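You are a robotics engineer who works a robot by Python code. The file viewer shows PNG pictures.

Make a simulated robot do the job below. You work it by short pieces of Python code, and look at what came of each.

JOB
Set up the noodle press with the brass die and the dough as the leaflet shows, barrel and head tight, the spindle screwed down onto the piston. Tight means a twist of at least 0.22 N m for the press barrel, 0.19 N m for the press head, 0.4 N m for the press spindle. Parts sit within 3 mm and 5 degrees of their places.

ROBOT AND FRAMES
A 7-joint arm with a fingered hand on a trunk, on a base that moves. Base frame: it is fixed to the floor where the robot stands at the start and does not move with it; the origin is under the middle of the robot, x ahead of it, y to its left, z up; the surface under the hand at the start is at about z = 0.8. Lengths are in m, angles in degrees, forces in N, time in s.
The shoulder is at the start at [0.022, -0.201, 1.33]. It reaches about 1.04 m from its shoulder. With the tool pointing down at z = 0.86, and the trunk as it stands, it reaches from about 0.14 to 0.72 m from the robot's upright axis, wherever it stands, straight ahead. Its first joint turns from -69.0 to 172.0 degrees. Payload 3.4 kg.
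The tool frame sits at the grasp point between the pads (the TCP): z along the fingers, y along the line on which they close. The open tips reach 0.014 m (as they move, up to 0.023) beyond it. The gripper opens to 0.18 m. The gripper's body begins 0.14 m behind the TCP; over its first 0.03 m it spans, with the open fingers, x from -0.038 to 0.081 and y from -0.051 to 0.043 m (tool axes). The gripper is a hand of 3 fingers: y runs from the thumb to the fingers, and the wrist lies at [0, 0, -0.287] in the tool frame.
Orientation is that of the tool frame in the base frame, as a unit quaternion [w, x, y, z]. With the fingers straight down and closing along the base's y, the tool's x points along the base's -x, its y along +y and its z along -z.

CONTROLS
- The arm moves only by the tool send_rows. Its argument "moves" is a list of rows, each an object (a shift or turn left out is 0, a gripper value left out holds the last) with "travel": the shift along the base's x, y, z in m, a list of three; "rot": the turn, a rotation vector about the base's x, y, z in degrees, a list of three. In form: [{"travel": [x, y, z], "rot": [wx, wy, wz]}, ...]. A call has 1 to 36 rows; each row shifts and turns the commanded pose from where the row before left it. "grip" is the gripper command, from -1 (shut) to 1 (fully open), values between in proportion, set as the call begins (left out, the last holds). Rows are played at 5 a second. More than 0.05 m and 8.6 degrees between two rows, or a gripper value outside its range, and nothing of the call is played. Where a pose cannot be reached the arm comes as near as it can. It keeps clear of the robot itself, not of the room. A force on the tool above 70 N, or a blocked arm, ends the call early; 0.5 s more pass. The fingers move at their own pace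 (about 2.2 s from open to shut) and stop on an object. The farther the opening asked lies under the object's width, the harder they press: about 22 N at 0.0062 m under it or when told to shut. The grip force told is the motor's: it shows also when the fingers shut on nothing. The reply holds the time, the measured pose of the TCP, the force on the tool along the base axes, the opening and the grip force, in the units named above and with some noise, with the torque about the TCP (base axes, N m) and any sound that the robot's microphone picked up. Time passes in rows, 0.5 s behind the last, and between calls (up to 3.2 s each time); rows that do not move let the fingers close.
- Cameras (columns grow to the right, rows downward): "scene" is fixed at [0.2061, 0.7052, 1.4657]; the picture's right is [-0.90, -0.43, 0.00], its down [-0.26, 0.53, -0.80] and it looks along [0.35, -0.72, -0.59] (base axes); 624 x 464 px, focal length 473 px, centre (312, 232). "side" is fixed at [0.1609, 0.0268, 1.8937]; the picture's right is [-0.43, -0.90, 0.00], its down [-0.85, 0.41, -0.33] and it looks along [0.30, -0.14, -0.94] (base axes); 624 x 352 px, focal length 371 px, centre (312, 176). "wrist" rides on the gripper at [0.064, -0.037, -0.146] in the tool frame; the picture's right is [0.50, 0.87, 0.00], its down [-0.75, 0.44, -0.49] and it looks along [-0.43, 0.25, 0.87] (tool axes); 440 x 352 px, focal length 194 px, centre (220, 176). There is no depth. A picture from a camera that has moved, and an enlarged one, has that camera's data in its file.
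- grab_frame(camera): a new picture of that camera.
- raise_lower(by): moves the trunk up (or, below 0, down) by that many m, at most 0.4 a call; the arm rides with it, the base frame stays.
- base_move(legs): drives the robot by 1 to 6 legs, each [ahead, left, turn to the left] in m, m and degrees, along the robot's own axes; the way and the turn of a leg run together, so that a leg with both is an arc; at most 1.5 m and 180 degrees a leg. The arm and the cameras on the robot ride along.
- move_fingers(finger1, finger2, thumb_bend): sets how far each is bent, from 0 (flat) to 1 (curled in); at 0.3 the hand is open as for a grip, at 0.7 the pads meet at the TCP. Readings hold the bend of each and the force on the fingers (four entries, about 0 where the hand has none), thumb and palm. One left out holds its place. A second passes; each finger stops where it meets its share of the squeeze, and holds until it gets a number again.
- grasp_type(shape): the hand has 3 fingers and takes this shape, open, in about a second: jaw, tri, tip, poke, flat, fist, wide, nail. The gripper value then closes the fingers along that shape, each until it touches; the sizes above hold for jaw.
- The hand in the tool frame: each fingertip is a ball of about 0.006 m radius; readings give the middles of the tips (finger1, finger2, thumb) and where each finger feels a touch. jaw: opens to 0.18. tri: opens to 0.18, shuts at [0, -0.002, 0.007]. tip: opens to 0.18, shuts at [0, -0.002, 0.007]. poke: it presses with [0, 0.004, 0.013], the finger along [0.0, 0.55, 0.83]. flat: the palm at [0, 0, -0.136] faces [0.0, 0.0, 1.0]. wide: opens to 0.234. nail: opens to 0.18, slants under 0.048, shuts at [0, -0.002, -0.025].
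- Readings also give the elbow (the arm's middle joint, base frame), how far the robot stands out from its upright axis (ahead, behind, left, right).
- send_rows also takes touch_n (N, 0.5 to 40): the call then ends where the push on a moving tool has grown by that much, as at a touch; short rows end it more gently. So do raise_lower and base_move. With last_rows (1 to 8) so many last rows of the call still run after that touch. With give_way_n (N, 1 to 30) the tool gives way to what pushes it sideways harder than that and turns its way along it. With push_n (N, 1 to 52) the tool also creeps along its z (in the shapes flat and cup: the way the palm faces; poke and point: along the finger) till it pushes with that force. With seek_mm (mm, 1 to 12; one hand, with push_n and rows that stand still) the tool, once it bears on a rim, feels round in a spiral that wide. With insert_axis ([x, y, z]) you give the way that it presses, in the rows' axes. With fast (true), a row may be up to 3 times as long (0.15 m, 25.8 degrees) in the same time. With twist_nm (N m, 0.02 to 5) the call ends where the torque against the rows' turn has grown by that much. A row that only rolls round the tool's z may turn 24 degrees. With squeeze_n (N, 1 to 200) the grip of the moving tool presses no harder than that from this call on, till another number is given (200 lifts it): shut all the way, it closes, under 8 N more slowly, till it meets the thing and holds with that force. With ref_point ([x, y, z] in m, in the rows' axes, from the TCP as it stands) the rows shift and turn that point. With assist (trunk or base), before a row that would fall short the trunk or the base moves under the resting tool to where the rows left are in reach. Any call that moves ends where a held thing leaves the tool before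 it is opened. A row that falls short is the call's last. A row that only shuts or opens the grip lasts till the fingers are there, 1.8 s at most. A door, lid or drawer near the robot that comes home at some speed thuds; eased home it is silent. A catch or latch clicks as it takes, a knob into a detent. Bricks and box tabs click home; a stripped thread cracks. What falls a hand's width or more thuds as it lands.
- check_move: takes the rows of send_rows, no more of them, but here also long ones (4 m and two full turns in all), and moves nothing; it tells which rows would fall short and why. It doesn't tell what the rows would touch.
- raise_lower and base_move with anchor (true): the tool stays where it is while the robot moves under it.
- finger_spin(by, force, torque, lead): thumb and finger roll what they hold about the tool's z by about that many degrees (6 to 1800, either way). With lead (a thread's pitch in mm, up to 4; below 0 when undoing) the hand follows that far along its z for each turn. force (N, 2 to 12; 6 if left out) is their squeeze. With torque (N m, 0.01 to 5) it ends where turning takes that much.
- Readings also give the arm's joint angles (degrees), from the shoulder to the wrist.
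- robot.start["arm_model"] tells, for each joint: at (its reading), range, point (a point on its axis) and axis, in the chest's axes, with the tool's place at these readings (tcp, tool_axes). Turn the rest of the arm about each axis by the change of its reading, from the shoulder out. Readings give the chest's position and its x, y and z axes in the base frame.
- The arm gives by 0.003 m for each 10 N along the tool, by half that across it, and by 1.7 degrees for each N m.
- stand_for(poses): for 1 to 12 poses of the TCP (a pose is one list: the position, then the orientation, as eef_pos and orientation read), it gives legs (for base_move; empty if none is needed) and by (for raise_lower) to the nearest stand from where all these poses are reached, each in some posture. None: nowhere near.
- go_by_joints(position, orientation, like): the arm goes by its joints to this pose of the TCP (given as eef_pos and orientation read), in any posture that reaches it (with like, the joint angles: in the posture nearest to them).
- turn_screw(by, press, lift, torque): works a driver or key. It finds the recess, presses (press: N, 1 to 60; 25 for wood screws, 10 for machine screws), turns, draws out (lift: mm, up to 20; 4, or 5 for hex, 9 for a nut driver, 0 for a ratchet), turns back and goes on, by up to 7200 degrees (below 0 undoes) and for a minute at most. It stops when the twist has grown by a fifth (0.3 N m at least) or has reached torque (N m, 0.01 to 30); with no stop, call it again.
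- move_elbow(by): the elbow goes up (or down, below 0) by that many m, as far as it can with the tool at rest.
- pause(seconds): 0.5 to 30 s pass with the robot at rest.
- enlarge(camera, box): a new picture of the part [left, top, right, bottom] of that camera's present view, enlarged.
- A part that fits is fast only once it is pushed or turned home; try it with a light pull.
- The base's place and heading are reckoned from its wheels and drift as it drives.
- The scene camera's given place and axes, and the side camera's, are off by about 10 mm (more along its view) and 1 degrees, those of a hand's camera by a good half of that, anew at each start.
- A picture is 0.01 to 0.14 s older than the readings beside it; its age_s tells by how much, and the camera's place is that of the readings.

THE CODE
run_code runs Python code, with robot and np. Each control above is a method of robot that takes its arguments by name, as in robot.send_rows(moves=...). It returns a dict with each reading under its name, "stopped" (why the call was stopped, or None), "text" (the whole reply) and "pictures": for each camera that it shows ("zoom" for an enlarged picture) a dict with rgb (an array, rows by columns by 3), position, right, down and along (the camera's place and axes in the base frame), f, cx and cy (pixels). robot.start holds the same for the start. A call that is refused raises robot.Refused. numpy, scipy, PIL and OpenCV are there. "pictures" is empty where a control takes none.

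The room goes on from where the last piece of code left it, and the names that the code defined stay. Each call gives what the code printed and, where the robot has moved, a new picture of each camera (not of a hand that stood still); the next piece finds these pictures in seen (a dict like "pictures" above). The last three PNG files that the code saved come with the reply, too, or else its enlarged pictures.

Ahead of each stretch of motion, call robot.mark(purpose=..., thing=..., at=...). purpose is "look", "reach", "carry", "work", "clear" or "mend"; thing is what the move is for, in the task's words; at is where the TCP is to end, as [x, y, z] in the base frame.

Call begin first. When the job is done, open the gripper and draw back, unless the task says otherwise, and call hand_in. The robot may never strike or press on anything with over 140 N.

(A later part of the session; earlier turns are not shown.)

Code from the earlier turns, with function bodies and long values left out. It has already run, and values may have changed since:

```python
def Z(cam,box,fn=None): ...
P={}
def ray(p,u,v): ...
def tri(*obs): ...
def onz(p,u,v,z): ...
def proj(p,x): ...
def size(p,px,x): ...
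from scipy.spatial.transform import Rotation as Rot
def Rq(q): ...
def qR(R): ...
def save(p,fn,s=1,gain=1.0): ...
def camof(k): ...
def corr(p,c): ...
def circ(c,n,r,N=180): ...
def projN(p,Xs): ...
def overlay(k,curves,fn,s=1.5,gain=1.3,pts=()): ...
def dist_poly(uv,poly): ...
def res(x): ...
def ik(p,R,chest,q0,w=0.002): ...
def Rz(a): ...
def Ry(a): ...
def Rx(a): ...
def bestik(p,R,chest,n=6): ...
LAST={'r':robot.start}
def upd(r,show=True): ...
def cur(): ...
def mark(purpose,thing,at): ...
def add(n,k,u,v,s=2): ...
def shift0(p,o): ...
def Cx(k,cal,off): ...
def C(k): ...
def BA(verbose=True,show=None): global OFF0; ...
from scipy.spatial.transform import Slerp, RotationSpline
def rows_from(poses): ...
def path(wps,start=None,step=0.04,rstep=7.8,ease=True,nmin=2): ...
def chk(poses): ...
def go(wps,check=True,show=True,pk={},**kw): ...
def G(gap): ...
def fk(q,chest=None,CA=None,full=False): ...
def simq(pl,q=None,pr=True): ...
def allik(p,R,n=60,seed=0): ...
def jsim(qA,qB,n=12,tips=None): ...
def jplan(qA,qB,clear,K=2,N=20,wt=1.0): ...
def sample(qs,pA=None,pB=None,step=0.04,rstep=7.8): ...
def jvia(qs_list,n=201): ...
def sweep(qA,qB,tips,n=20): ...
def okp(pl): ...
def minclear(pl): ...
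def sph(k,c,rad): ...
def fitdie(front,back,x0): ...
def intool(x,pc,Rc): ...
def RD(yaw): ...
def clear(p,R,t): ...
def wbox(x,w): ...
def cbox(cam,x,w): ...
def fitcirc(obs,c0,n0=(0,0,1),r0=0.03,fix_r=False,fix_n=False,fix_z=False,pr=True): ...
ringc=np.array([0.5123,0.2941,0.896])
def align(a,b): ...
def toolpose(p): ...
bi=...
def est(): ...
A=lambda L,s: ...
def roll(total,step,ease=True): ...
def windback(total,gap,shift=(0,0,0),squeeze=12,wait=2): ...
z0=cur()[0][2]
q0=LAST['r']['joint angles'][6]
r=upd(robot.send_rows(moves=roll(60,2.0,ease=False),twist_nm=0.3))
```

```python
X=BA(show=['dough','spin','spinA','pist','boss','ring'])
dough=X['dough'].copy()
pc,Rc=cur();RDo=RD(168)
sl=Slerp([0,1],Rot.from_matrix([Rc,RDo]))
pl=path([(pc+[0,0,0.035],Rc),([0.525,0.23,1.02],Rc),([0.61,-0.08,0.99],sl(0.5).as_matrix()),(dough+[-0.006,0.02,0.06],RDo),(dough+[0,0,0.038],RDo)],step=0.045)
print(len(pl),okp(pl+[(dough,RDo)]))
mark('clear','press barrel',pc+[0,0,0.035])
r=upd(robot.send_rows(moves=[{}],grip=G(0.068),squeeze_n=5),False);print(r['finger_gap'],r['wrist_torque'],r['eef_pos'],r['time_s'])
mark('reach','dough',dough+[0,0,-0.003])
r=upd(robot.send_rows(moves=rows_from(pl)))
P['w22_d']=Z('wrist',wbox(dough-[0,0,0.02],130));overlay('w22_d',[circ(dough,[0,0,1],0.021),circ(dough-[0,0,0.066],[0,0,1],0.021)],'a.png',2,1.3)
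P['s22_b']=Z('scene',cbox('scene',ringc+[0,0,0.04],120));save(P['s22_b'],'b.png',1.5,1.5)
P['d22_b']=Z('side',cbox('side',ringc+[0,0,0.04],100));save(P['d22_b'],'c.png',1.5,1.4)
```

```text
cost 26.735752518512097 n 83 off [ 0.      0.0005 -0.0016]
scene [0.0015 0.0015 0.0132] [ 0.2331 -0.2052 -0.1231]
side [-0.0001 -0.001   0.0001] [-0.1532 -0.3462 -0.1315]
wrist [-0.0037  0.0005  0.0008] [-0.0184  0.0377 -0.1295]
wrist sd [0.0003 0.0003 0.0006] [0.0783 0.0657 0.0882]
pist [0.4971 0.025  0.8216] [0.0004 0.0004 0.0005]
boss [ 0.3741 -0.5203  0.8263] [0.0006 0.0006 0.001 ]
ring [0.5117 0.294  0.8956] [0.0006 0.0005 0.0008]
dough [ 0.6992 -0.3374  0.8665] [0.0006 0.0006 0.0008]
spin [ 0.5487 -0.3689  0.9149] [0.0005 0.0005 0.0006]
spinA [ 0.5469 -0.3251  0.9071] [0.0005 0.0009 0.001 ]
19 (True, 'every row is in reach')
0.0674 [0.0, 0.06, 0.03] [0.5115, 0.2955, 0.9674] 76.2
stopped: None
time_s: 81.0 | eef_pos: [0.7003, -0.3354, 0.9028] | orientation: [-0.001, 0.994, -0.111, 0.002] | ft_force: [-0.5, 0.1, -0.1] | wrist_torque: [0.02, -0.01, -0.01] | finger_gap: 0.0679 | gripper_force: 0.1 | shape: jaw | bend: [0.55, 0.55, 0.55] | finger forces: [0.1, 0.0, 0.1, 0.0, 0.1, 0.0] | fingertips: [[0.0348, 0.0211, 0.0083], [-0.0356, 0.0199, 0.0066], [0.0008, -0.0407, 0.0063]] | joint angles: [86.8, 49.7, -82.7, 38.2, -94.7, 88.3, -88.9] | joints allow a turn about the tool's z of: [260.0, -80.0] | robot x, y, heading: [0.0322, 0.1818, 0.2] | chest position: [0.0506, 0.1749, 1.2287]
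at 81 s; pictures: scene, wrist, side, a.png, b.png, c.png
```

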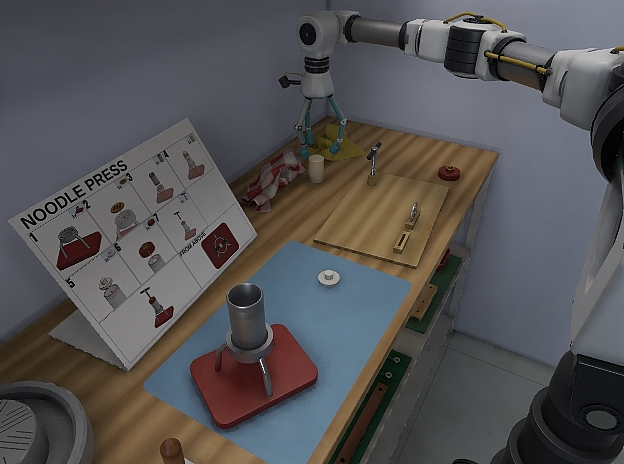

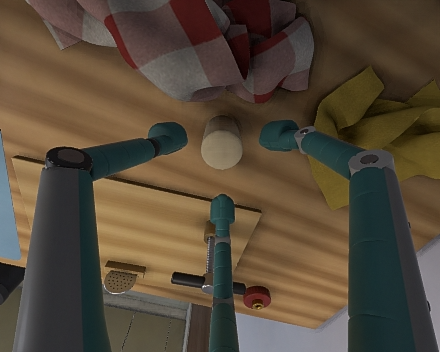

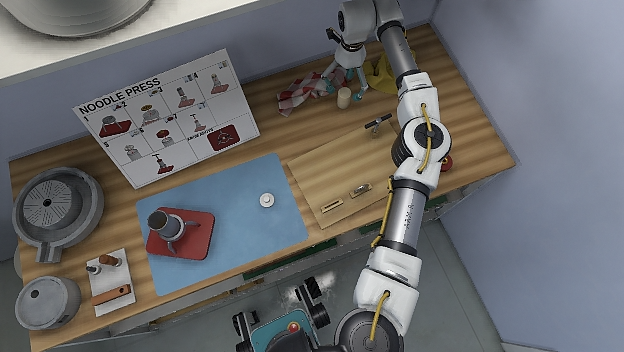

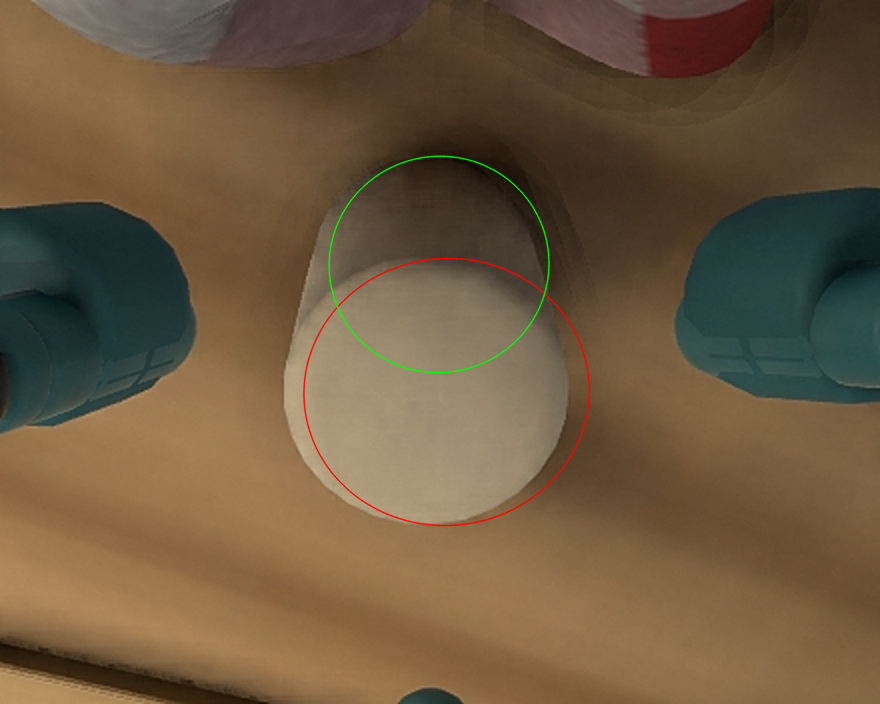

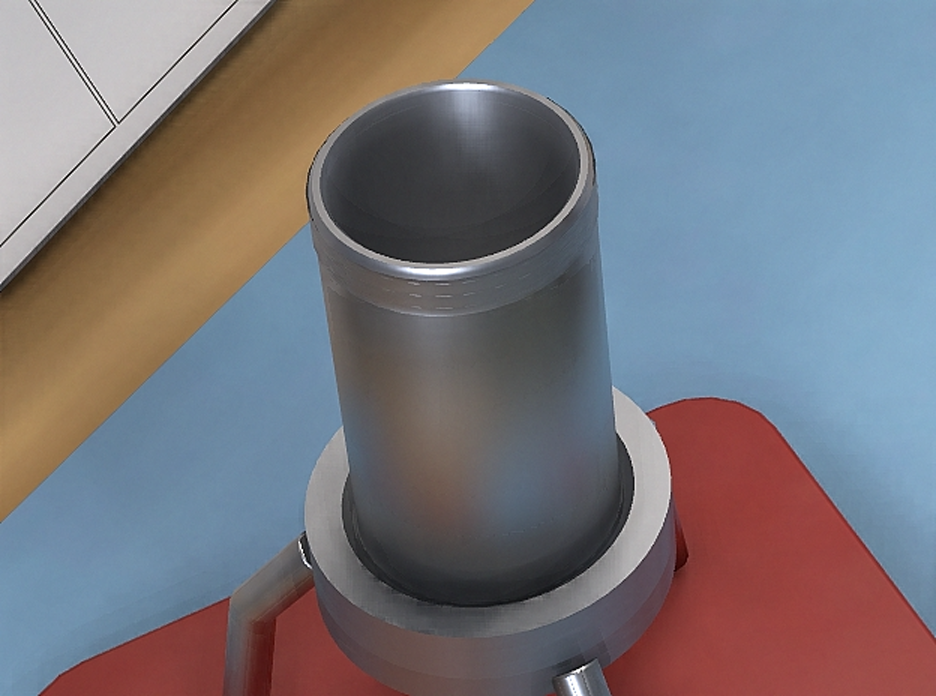

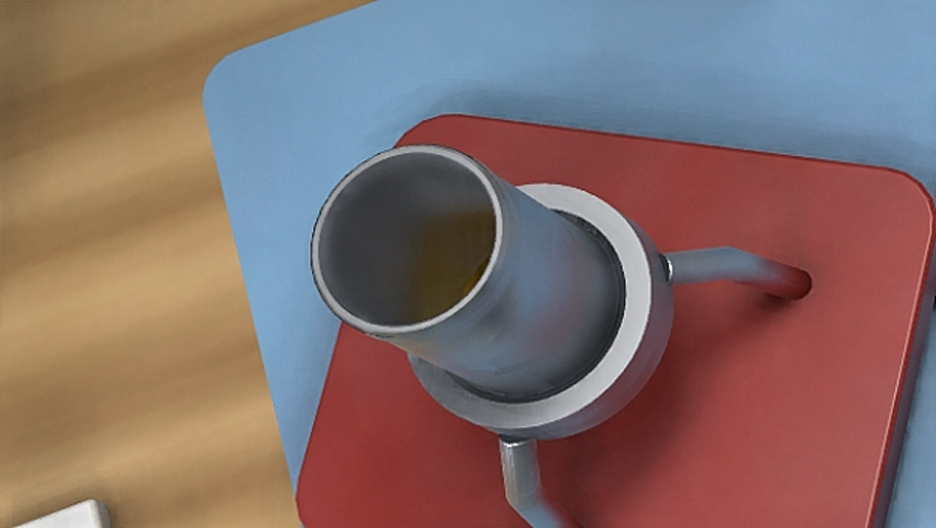

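```python
pw2=np.array([0.3367,-0.1426,0.8862]);Rw2=Rq([-0.465,0.549,-0.534,0.444])
cw2=C('w2_t0');pct=Rw2.T@(cw2['position']-pw2);Rct=Rw2.T@np.array([cw2['right'],cw2['down'],cw2['along']]).T
print(pct,toolpose(P['w2_t0'])[0]-pw2)
_C=C
def C(k):
    if k.endswith('@t'):
        q=dict(P[k[:-2]]);q['position']=pct;q['right'],q['down'],q['along']=Rct.T;return q
    return _C(k)
pc,Rc=cur()
dtop=A([(426,258),(360,272),(305,320),(284,390),(300,455),(350,505),(426,523),(500,505),(550,458),(568,390),(548,322),(495,274)],2)
dt,_,_=fitcirc({'w22_d@t':dtop},np.array([0,0,pc[2]-0.8645]),n0=(0,0,-1),r0=0.021,fix_n=True,fix_z=True)
fitcirc({'w22_d@t':dtop},np.array([0,0,pc[2]-0.8645]),n0=(0,0,-1),r0=0.021,fix_n=True,fix_r=True)
print('world',pc+Rc@dt)
fitcirc({'w22_d':dtop},dough-[0,0,0.002],r0=0.021,fix_n=True,fix_z=True)
print('barrel in earlier tool frames')
fitcirc({'w12_b@t':bi},np.array([0,0,0.944-0.9035]),n0=(0,0,-1),r0=0.024,fix_n=True,fix_z=True)
st_=A([(452,83),(390,98),(340,135),(319,190),(335,235),(385,262),(440,266),(500,254),(555,215),(580,160),(565,118),(515,89)],1.5)
dt_=A([(425,152),(375,163),(335,197),(318,245),(328,295),(360,321),(395,326),(440,315),(480,277),(497,225),(487,183),(460,158)],1.5)
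btop,_,_=fitcirc({'s22_b':st_,'d22_b':dt_},ringc+[0,0,0.086],r0=0.024,fix_n=True)
overlay('w22_d@t',[circ(np.array(t),np.array(t)-pct,0.006) for t in r['fingertips']]+[circ([0,0,dt[2]],[0,0,1],0.021)],'a.png',2)
```

```text
[ 0.0618 -0.0383 -0.1453] [-0.0006 -0.     -0.0016]
c [-0.0018  0.0006  0.0383] n [ 0.  0. -1.] r 0.0213 rms 0.1
c [-0.0009  0.      0.0357] n [ 0.  0. -1.] r 0.021 rms 0.1
world [ 0.6985 -0.3355  0.8645]
c [ 0.6977 -0.3347  0.8645] n [0. 0. 1.] r 0.0212 rms 0.1
barrel in earlier tool frames
c [ 0.0007 -0.0015  0.0405] n [ 0.  0. -1.] r 0.0241 rms 0.1
c [0.5126 0.2936 0.9835] n [0. 0. 1.] r 0.0241 rms 0.24
at 81 s; pictures: a.png
```

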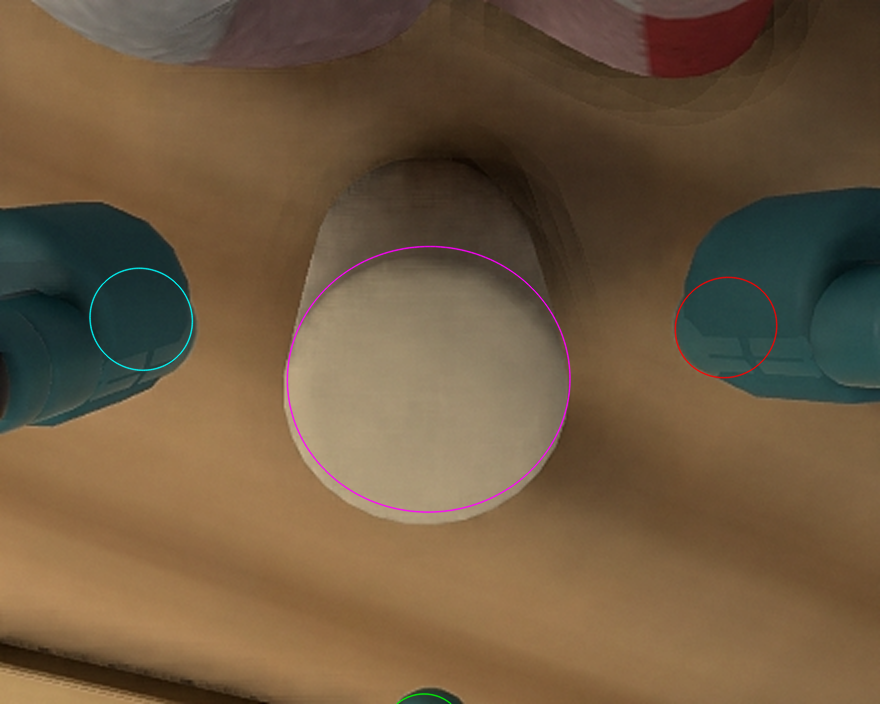

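```python
def rel(d,step=0.014,rot=(0,0,0)):
    d=np.array(d,float);n=max(2,int(np.ceil(np.linalg.norm(d)/step+0.9)));w=np.ones(n)
    if n>=3: w[0]=w[-1]=0.55
    w/=w.sum();return [{'travel':[round(float(a),5) for a in d*x],'rot':[round(float(a*x),3) for a in rot]} for x in w]
d=Rc@np.array([-0.0014,0.0003,0]);d[2]=-0.0395
r=upd(robot.send_rows(moves=rel(d),grip=G(0.06)),False)
r=upd(robot.send_rows(moves=[{}],grip=-1,squeeze_n=6))
P['w23_d']=Z('wrist',[160,110,290,214]);save(P['w23_d'],'a.png',2,1.4)
P['s23_d']=Z('scene',cbox('scene',dough-[0,0,0.02],70));save(P['s23_d'],'b.png',1.5,1.5)
```

```text
stopped: None
time_s: 83.6 | eef_pos: [0.6987, -0.3354, 0.8633] | orientation: [-0.001, 0.994, -0.111, 0.002] | ft_force: [0.6, 0.6, -0.6] | mean force: [0.09, 0.06, 0.26] | wrist_torque: [0.03, 0.02, -0.04] | finger_gap: 0.0385 | gripper_force: 4.8 | shape: jaw | bend: [0.61, 0.61, 0.62] | finger forces: [4.1, 3.2, 0.1, 0.0, 4.8, 0.1] | fingertips: [[0.0221, 0.0136, 0.0065], [-0.0222, 0.013, 0.0078], [0.0003, -0.0232, 0.0074]] | touch: [[0.0183, 0.0119, 0.0064], [-0.0179, 0.0112, 0.0065], [-0.0003, -0.0193, 0.0062]] | joint angles: [83.2, 49.2, -82.5, 37.2, -94.1, 84.9, -89.4] | joints allow a turn about the tool's z of: [260.0, -80.0] | robot x, y, heading: [0.0321, 0.1818, 0.2] | chest position: [0.0507, 0.175, 1.2287]
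at 84 s; pictures: scene, wrist, side, a.png, b.png
```

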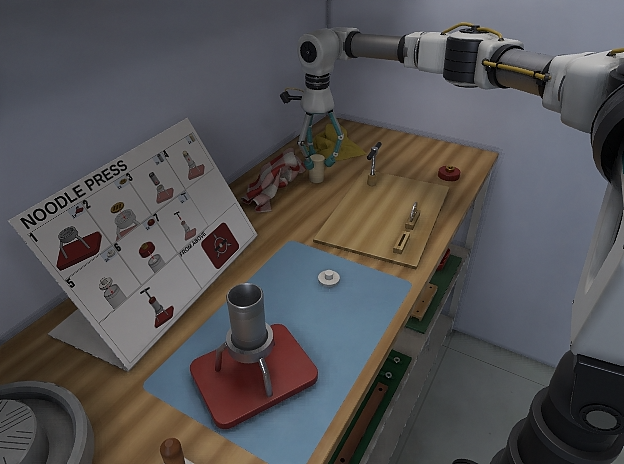

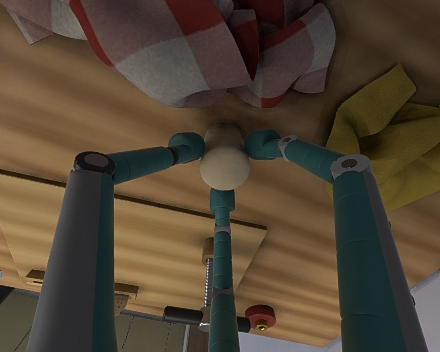

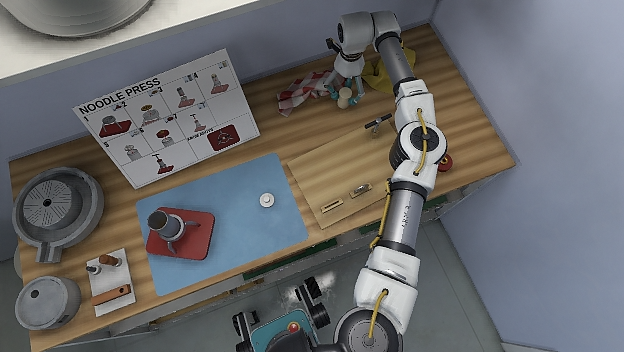

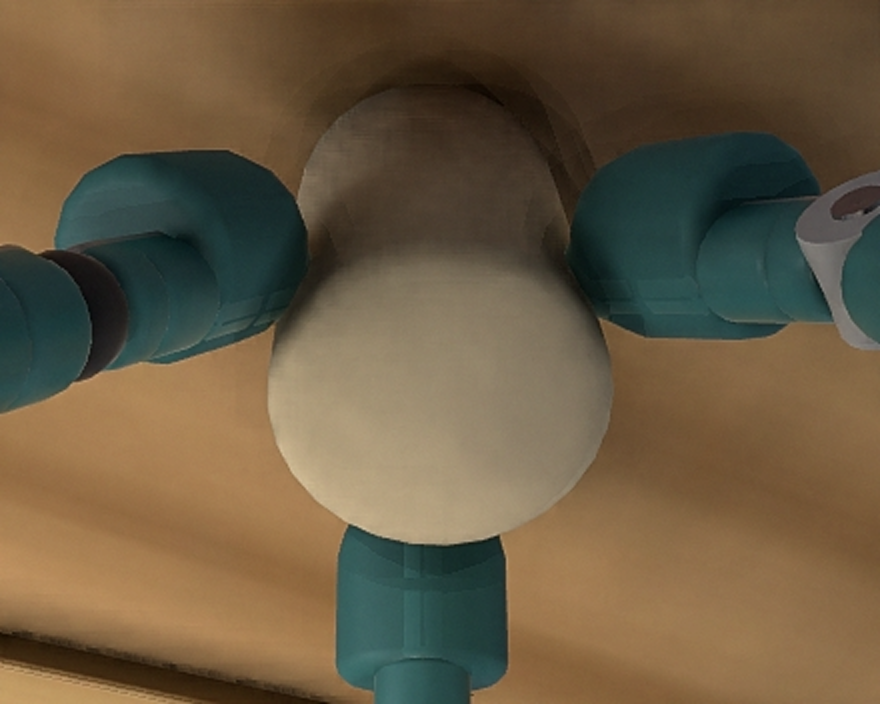

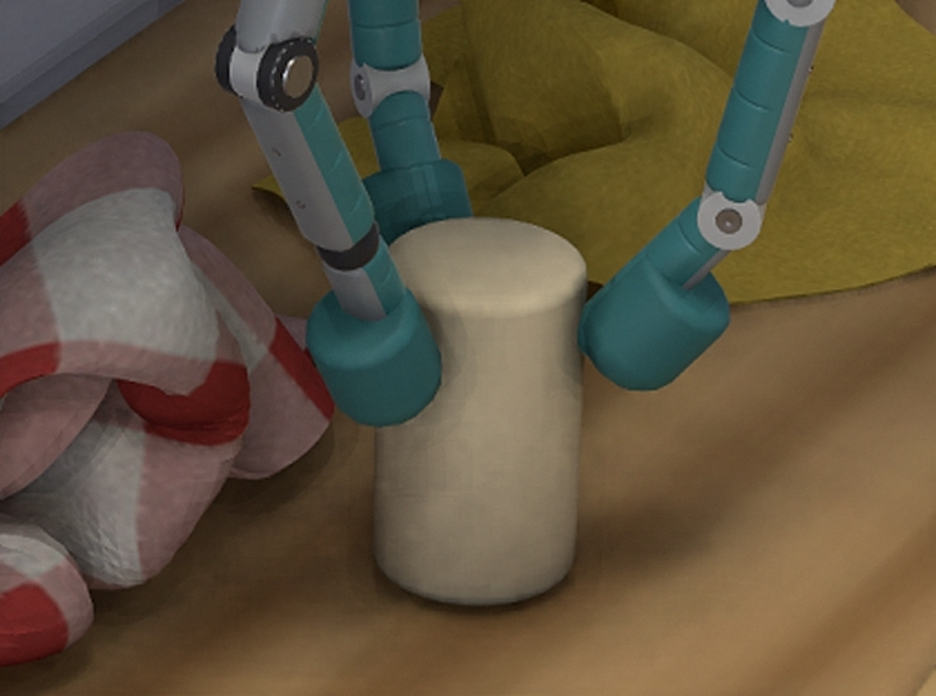

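```python
pc,Rc=cur();RS=RD(195);btop=np.array([0.5123,0.2940,0.9832])
tg=btop+[0,0,0.0633+0.014]
mark('carry','dough',btop+[0,0,0.018])
sl=Slerp([0,1],Rot.from_matrix([Rc,RS]))
pl=path([(pc+[-0.003,0.002,0.03],Rc),([0.66,-0.26,0.955],sl(0.1).as_matrix()),([0.575,-0.02,1.03],sl(0.5).as_matrix()),(tg+[0.004,-0.05,0.014],sl(0.95).as_matrix()),(tg,RS)],step=0.036);print(len(pl),okp(pl))
r=upd(robot.send_rows(moves=rows_from(pl)))
pc,Rc=cur();print(pc-tg,Rot.from_matrix(Rc@RS.T).as_rotvec(degrees=True))
P['w24_d']=Z('wrist',[160,90,290,194]);save(P['w24_d'],'a.png',2,1.4)
P['s24_d']=Z('scene',cbox('scene',btop+[0,0,0.035],120));save(P['s24_d'],'b.png',1.5,1.5)
P['d24_d']=Z('side',cbox('side',btop+[0,0,0.02],90));save(P['d24_d'],'c.png',1.5,1.4)
```

```text
23 (True, 'every row is in reach')
stopped: None
time_s: 89.2 | eef_pos: [0.512, 0.2928, 1.0622] | orientation: [0.001, 0.992, 0.128, -0.001] | ft_force: [-0.3, 0.1, -1.1] | wrist_torque: [0.02, -0.02, -0.02] | finger_gap: 0.0366 | gripper_force: 6.0 | shape: jaw | bend: [0.61, 0.62, 0.62] | finger forces: [6.0, 5.1, 0.0, 0.1, 5.4, 0.0] | fingertips: [[0.0221, 0.0136, 0.0065], [-0.0209, 0.0133, 0.0074], [0.0003, -0.0232, 0.0074]] | touch: [[0.0194, 0.0119, 0.0065], [-0.0173, 0.0109, 0.0064], [0.0006, -0.0195, 0.0068]] | joint angles: [102.8, 9.8, -84.9, 83.1, -80.9, 98.0, -30.3] | joints allow a turn about the tool's z of: [230.0, -140.0] | robot x, y, heading: [0.0322, 0.1818, 0.2] | chest position: [0.0518, 0.1798, 1.2272]
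[-0.0003 -0.0012  0.0017] [-0.1285  0.0986 -0.2952]
at 89 s; pictures: scene, wrist, side, a.png, b.png, c.png
```

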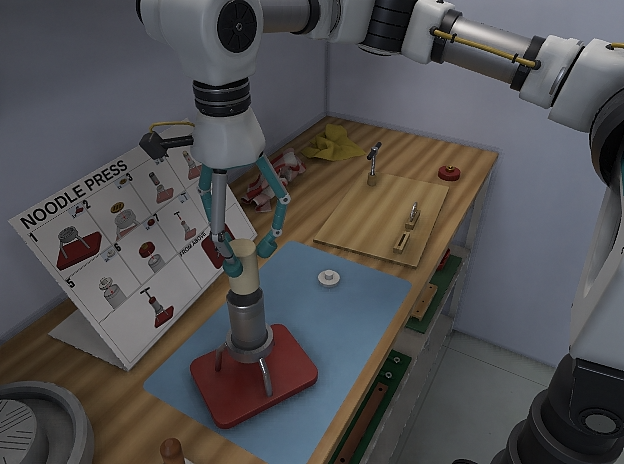

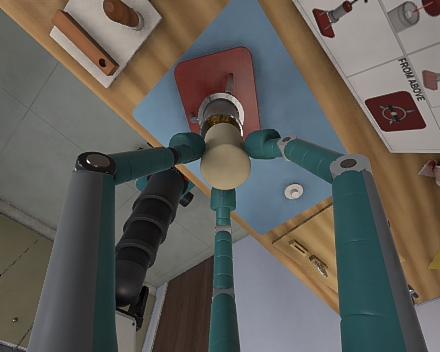

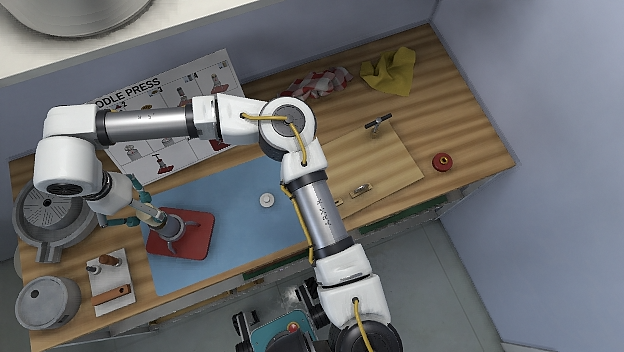

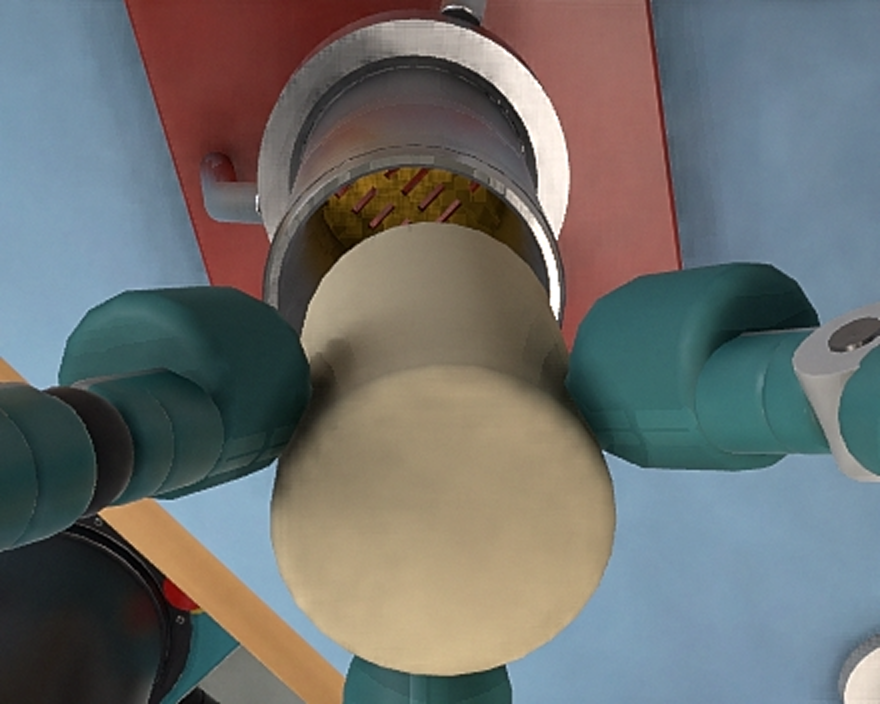

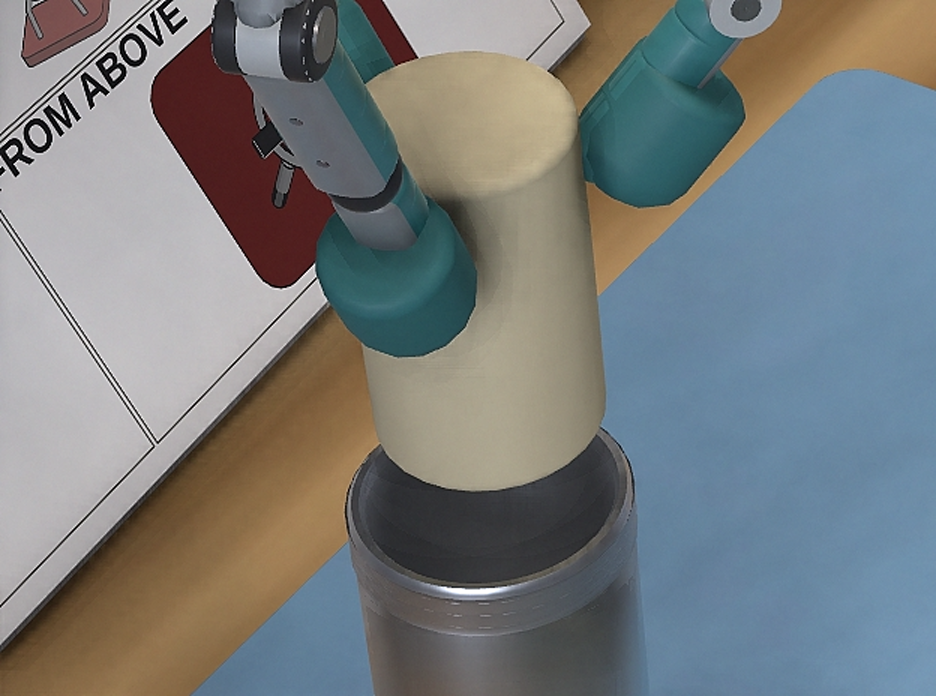

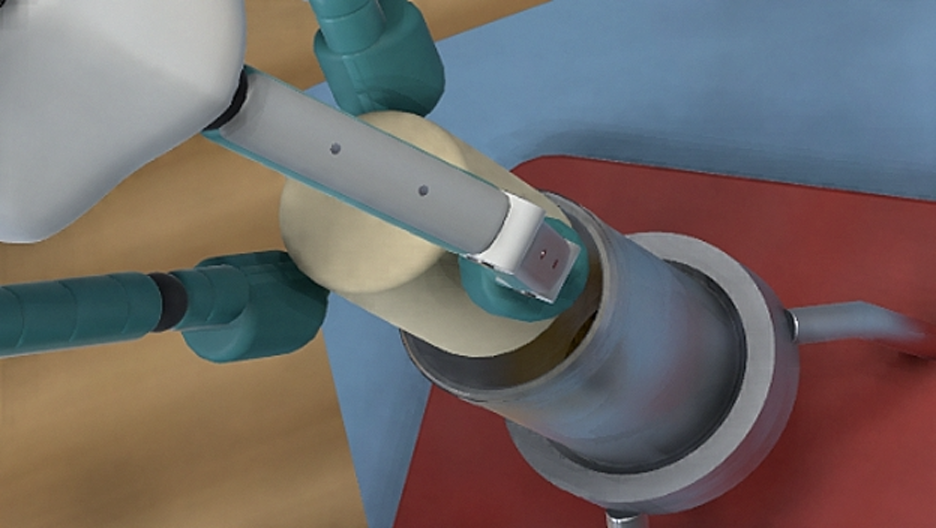

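```python
wb=A([(305,315),(325,272),(365,238),(420,222),(470,227),(515,255),(545,298)],2)
wt=A([(272,500),(283,575),(325,640),(385,670),(440,675),(510,660),(580,605),(614,530),(608,460)],2)
sb=A([(382,445),(410,473),(470,491),(530,483),(580,453),(604,415)],1.5)
stp=A([(375,82),(420,59),(480,52),(535,65),(572,100)],1.5)
db=A([(410,337),(450,353),(490,357),(530,343),(555,320)],1.5)
dtp=A([(288,180),(279,215),(292,260),(325,288),(365,116),(410,113),(450,135)],1.5)
obs={'w24_d':[(wb,0.002,0.0211),(wt,0.064,0.0211)],'s24_d':[(sb,0.002,0.0209),(stp,0.065,0.0205)],'d24_d':[(db,0.002,0.0209),(dtp,0.064,0.021)]}
rim={'w24_d':A([(277,295),(290,240),(330,193),(380,170),(420,166),(470,176),(520,212),(547,260),(552,300)],2),
's24_d':A([(380,458),(359,505),(375,550),(420,579),(475,587),(540,574),(595,538),(622,485),(605,440)],1.5),
'd24_d':A([(410,345),(435,375),(480,390),(535,379),(580,343),(603,285),(595,235),(565,203)],1.5)}
for ks in (['w24_d'],['s24_d','d24_d'],list(obs)):
    print(ks);cb,nb,_=fitcirc({k:obs[k] for k in ks},btop+[0,0,0.015])
    cr,_,_=fitcirc({k:rim[k] for k in ks},btop,r0=0.024,fix_n=True,fix_r=True,fix_z=len(ks)==1);print('  offset',cb-cr)
```

```text
['w24_d']
c [0.5118 0.2926 0.9999] n [ 0.0086 -0.0177  0.9998] r 0.03 rms 0.38
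c [0.5116 0.2953 0.9832] n [0. 0. 1.] r 0.024 rms 0.1
  offset [ 0.0001 -0.0026  0.0167]
['s24_d', 'd24_d']
c [0.5115 0.2913 1.0008] n [ 0.0234 -0.0286  0.9993] r 0.03 rms 0.33
c [0.5126 0.2936 0.9835] n [0. 0. 1.] r 0.024 rms 0.2
  offset [-0.0011 -0.0024  0.0173]
['w24_d', 's24_d', 'd24_d']
c [0.5119 0.2924 1.0003] n [ 0.0087 -0.0201  0.9998] r 0.03 rms 0.62
c [0.5119 0.2949 0.984 ] n [0. 0. 1.] r 0.024 rms 0.47
  offset [-0.     -0.0025  0.0163]
at 89 s; pictures: none, as the robot has not moved
```

```python
rows=[{'travel':[-0.0002,0.0018,-0.004],'rot':[-0.6,-0.4,0]},{'travel':[-0.0003,0.0019,-0.005],'rot':[-0.6,-0.4,0]},{'travel':[0,0,-0.005]}]+[{'travel':[0,0,-0.0047]}]*10
r=upd(robot.send_rows(moves=rows,touch_n=4))
P['s25_d']=Z('scene',cbox('scene',btop+[0,0,0.0],100));save(P['s25_d'],'b.png',1.5,1.5)
if r['stopped'] is None:
    mark('clear','dough',cur()[0])
    r=upd(robot.send_rows(moves=[{}],grip=G(0.055)))
    P['w26_d']=Z('wrist',[160,100,290,204]);save(P['w26_d'],'a.png',2,1.6)
    P['s26_d']=Z('scene',cbox('scene',btop+[0,0,0.0],100));save(P['s26_d'],'c.png',1.5,1.7)
```

```text
stopped: None
time_s: 92.3 | eef_pos: [0.5119, 0.2973, 1.001] | orientation: [0.01, 0.992, 0.128, 0.007] | ft_force: [-0.3, 0.5, -1.2] | wrist_torque: [-0.02, -0.01, 0.04] | finger_gap: 0.0369 | gripper_force: 7.1 | shape: jaw | bend: [0.61, 0.62, 0.62] | finger forces: [5.9, 4.9, 0.1, 0.0, 5.3, 0.0] | fingertips: [[0.0221, 0.0136, 0.0065], [-0.0209, 0.0133, 0.0074], [0.0003, -0.0232, 0.0074]] | touch: [[0.0181, 0.0127, 0.0067], [-0.0181, 0.0105, 0.0069], [0.0013, -0.0186, 0.0071]] | joint angles: [98.8, 9.1, -88.4, 85.0, -85.5, 94.0, -28.7] | joints allow a turn about the tool's z of: [200.0, -140.0] | robot x, y, heading: [0.0321, 0.1818, 0.2] | chest position: [0.0519, 0.1799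, 1.2272]
stopped: None
time_s: 93.5 | eef_pos: [0.5119, 0.2972, 1.0015] | orientation: [0.01, 0.992, 0.128, 0.007] | ft_force: [0.2, 0.6, 0.3] | mean force: [0.1, 0.06, -0.63] | wrist_torque: [-0.01, 0.0, 0.0] | finger_gap: 0.0551 | gripper_force: 0.0 | shape: jaw | bend: [0.58, 0.58, 0.58] | finger forces: [0.0, 0.0, 0.0, 0.1, 0.1, 0.1] | fingertips: [[0.0287, 0.0173, 0.0074], [-0.0292, 0.0168, 0.0073], [0.0001, -0.0339, 0.0074]] | joint angles: [98.8, 9.2, -88.3, 85.0, -85.5, 94.0, -28.7] | joints allow a turn about the tool's z of: [200.0, -140.0] | robot x, y, heading: [0.0322, 0.1818, 0.2] | chest position: [0.0517, 0.1799, 1.2272]
at 94 s; pictures: scene, wrist, side, b.png, a.png, c.png
```

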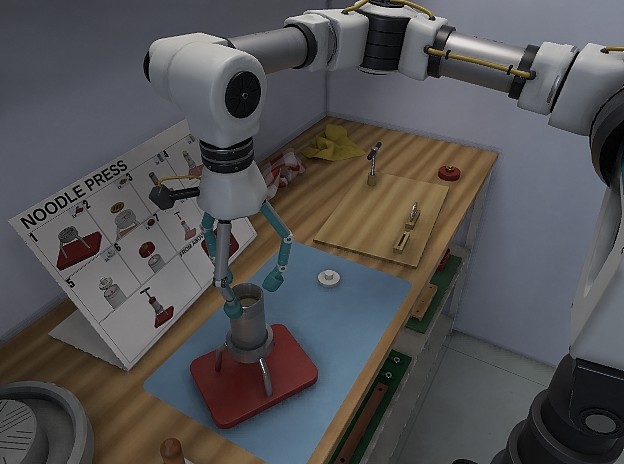

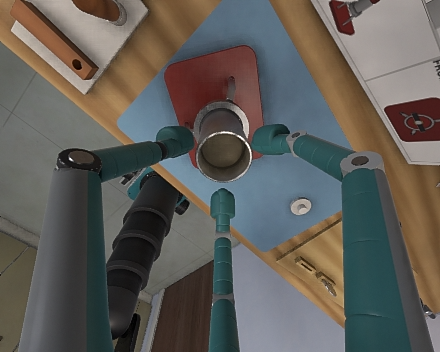

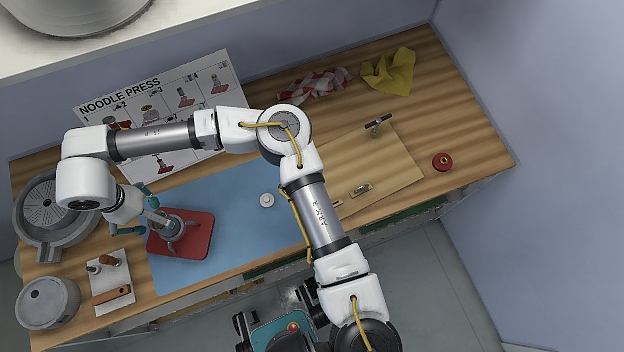

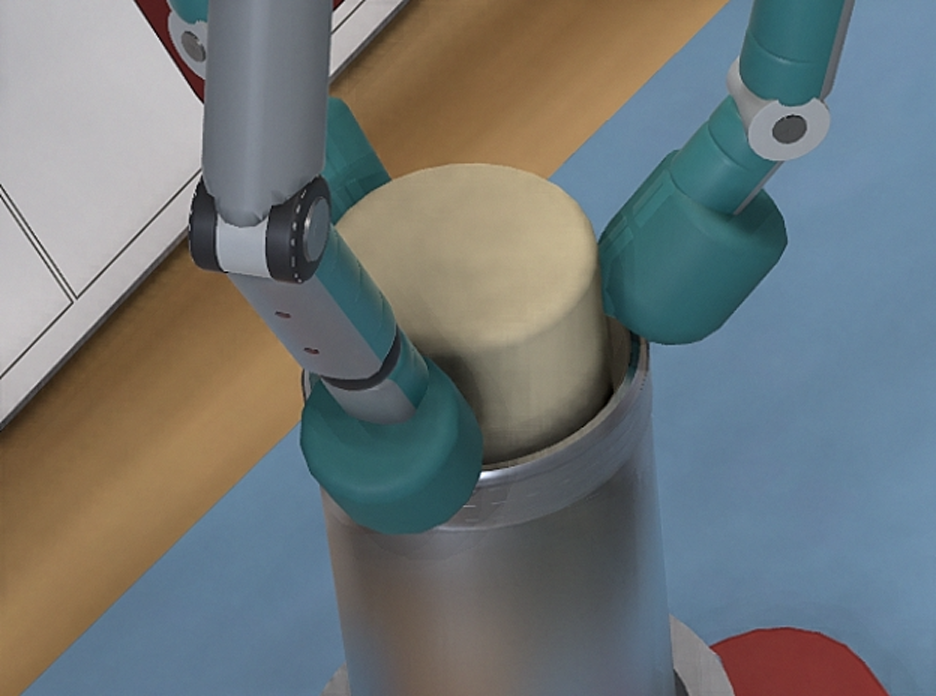

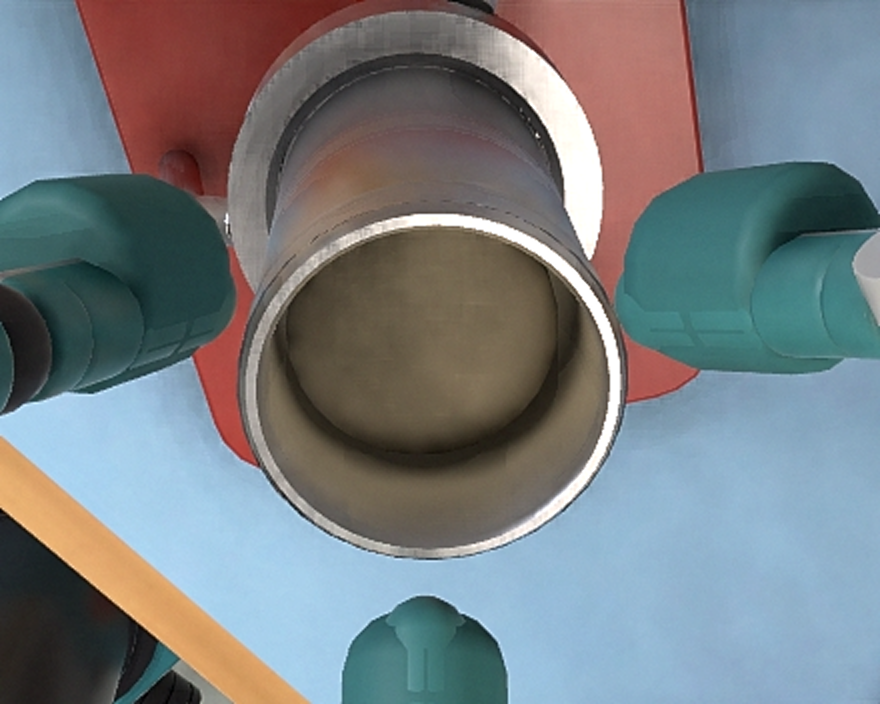

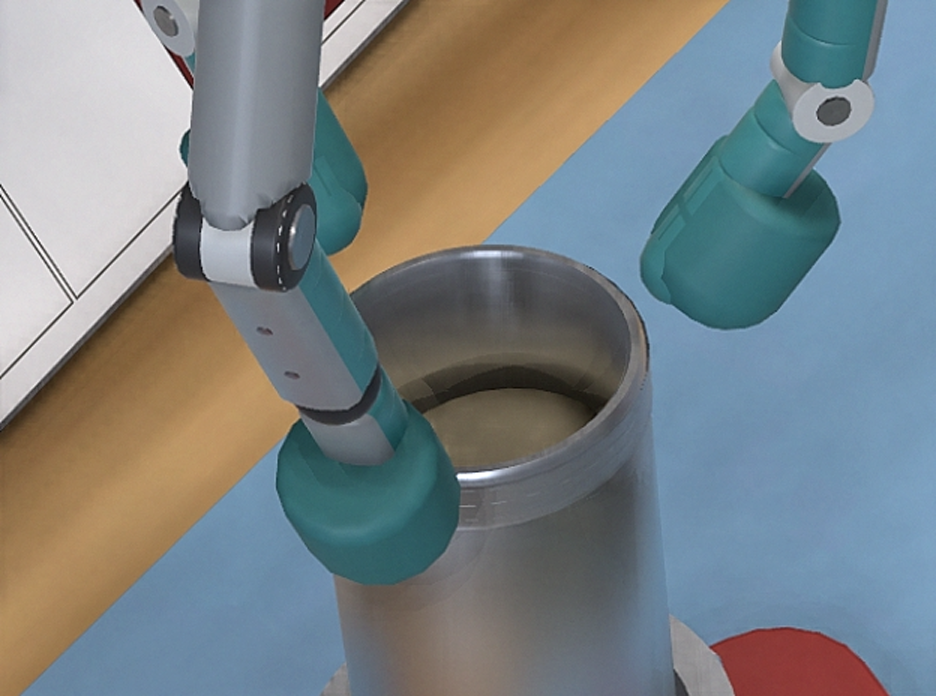

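```python
pist=X['pist'].copy();pc,Rc=cur();RP_=RD(205)
sl=Slerp([0,1],Rot.from_matrix([Rc,RP_]))
mark('reach','piston',pist+[0,0,0.0015])
pl=path([(pc+[0,-0.012,0.014],Rc),([0.506,0.19,1.0],sl(0.3).as_matrix()),(pist+[0.001,0.018,0.075],sl(0.95).as_matrix()),(pist+[0,0,0.035],RP_)],step=0.042);print(len(pl),okp(pl+[(pist,RP_)]))
r=upd(robot.send_rows(moves=rows_from(pl),grip=G(0.036)))
pc,Rc=cur()
P['w27_p']=Z('wrist',[165,95,285,191])
pt=Rc.T@(pist-pc);print(pt)
overlay('w27_p@t',[circ([0,0,pt[2]],[0,0,1],0.0088),circ([0,0,pt[2]+0.0135],[0,0,1],0.022)],'a.png',2,1.0)
```

```text
11 (True, 'every row is in reach')
stopped: None
time_s: 96.0 | eef_pos: [0.4959, 0.0264, 0.8553] | orientation: [0.003, 0.975, 0.22, -0.001] | ft_force: [-0.2, 0.2, 0.0] | wrist_torque: [-0.06, -0.01, -0.03] | finger_gap: 0.0348 | gripper_force: 0.0 | shape: jaw | bend: [0.62, 0.62, 0.62] | finger forces: [0.0, 0.1, 0.0, 0.0, 0.0, 0.1] | fingertips: [[0.0217, 0.0123, 0.0068], [-0.0211, 0.0124, 0.0071], [0.0003, -0.0248, 0.008]] | joint angles: [86.7, 49.0, -95.0, 107.7, -97.1, 82.7, -56.0] | joints allow a turn about the tool's z of: [230.0, -110.0] | robot x, y, heading: [0.0322, 0.1818, 0.2] | chest position: [0.0511, 0.1771, 1.2288]
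[0.0006 0.0016 0.0337]
at 96 s; pictures: scene, wrist, side, a.png
```

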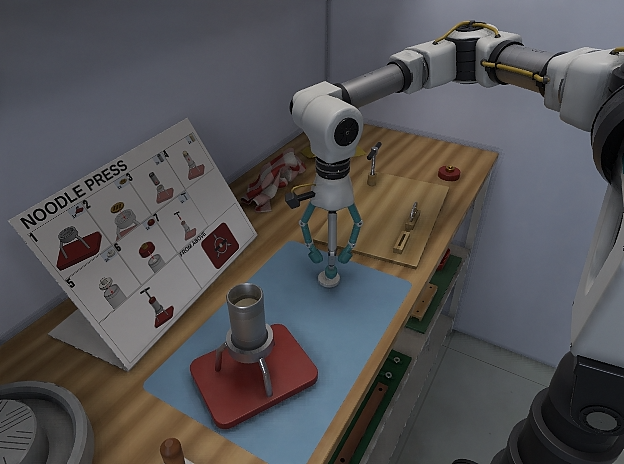

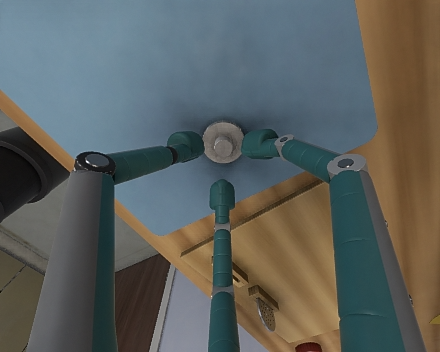

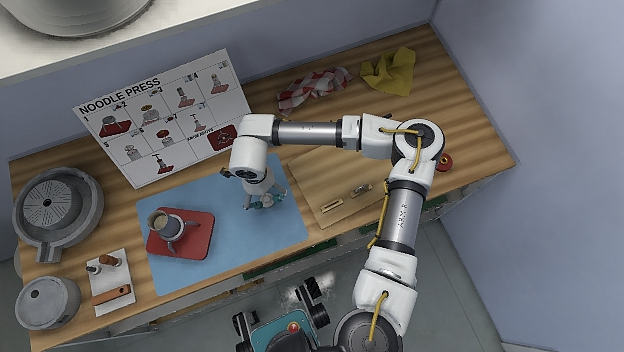

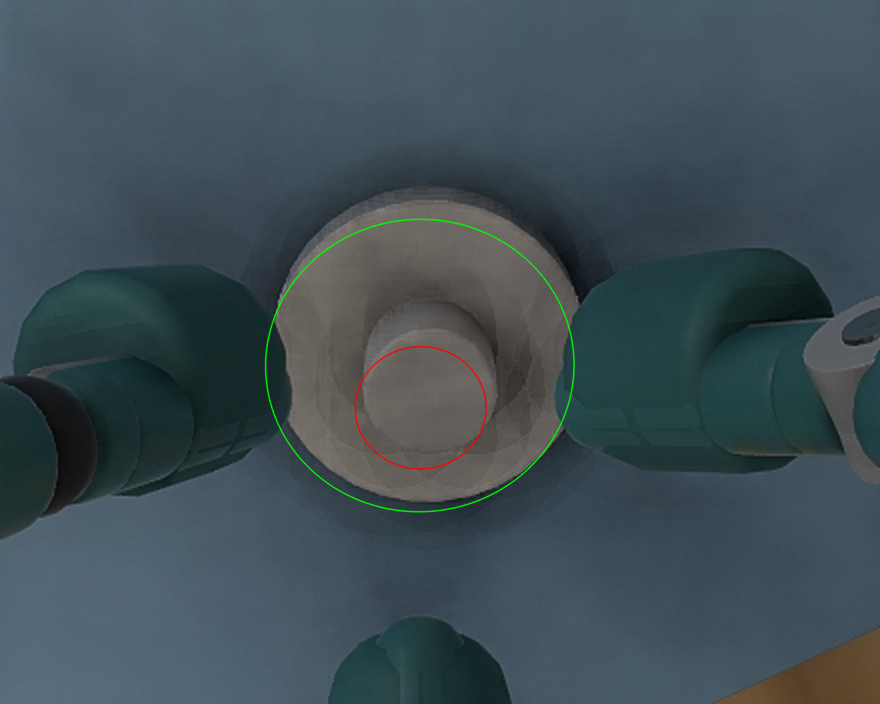

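```python
kt=A([(430,328),(385,345),(364,390),(380,432),(430,451),(478,432),(496,390),(475,344)],2)
dk=A([(430,199),(360,216),(305,262),(283,310),(300,440),(350,482),(428,501),(500,484),(550,445),(572,300),(545,250),(490,212)],2)
k1,_,_=fitcirc({'w27_p@t':[(kt,0,0.0088),(dk,-0.0135,None)]},np.array([0,0,pt[2]]),n0=(0,0,-1),r0=0.022,fix_n=True,fix_z=True)
d=Rc@np.array([k1[0]*0.85,k1[1]*0.85,0]);d[2]=0.8232-pc[2];print(d)
r=upd(robot.send_rows(moves=rel(d,0.011)),False);print(r['ft_force'],r['finger forces'])
r=upd(robot.send_rows(moves=[{}],grip=-1,squeeze_n=6))
P['w28_p']=Z('wrist',[165,105,285,201]);save(P['w28_p'],'a.png',2,1.5)
P['s28_p']=Z('scene',cbox('scene',pist,60));save(P['s28_p'],'b.png',1.5,1.5)
```

```text
c [ 0.0026 -0.0001  0.0337] n [ 0.  0. -1.] r 0.0222 rms 0.27
[ 0.002   0.001  -0.0321]
[-0.5, -0.2, -0.1] [0.0, 0.0, 0.0, 0.0, 0.1, 0.0]
stopped: None
time_s: 98.3 | eef_pos: [0.4961, 0.0274, 0.8249] | orientation: [0.003, 0.976, 0.219, -0.002] | ft_force: [0.2, 0.4, 1.0] | mean force: [0.23, -0.08, 0.18] | wrist_torque: [-0.01, 0.01, 0.0] | finger_gap: 0.0214 | gripper_force: 6.4 | shape: jaw | bend: [0.67, 0.67, 0.66] | finger forces: [3.3, 3.3, 0.0, 0.0, 3.5, 0.0] | fingertips: [[0.0115, 0.0067, 0.0063], [-0.0105, 0.0071, 0.0063], [0.0002, -0.0142, 0.006]] | touch: [[0.0075, 0.0043, 0.0057], [-0.0067, 0.0033, 0.0058], [-0.0005, -0.0095, 0.006]] | joint angles: [83.9, 48.1, -96.0, 105.9, -99.6, 80.2, -56.4] | joints allow a turn about the tool's z of: [230.0, -110.0] | robot x, y, heading: [0.0321, 0.1818, 0.2] | chest position: [0.0511, 0.1771, 1.2287]
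at 98 s; pictures: scene, wrist, side, a.png, b.png
```

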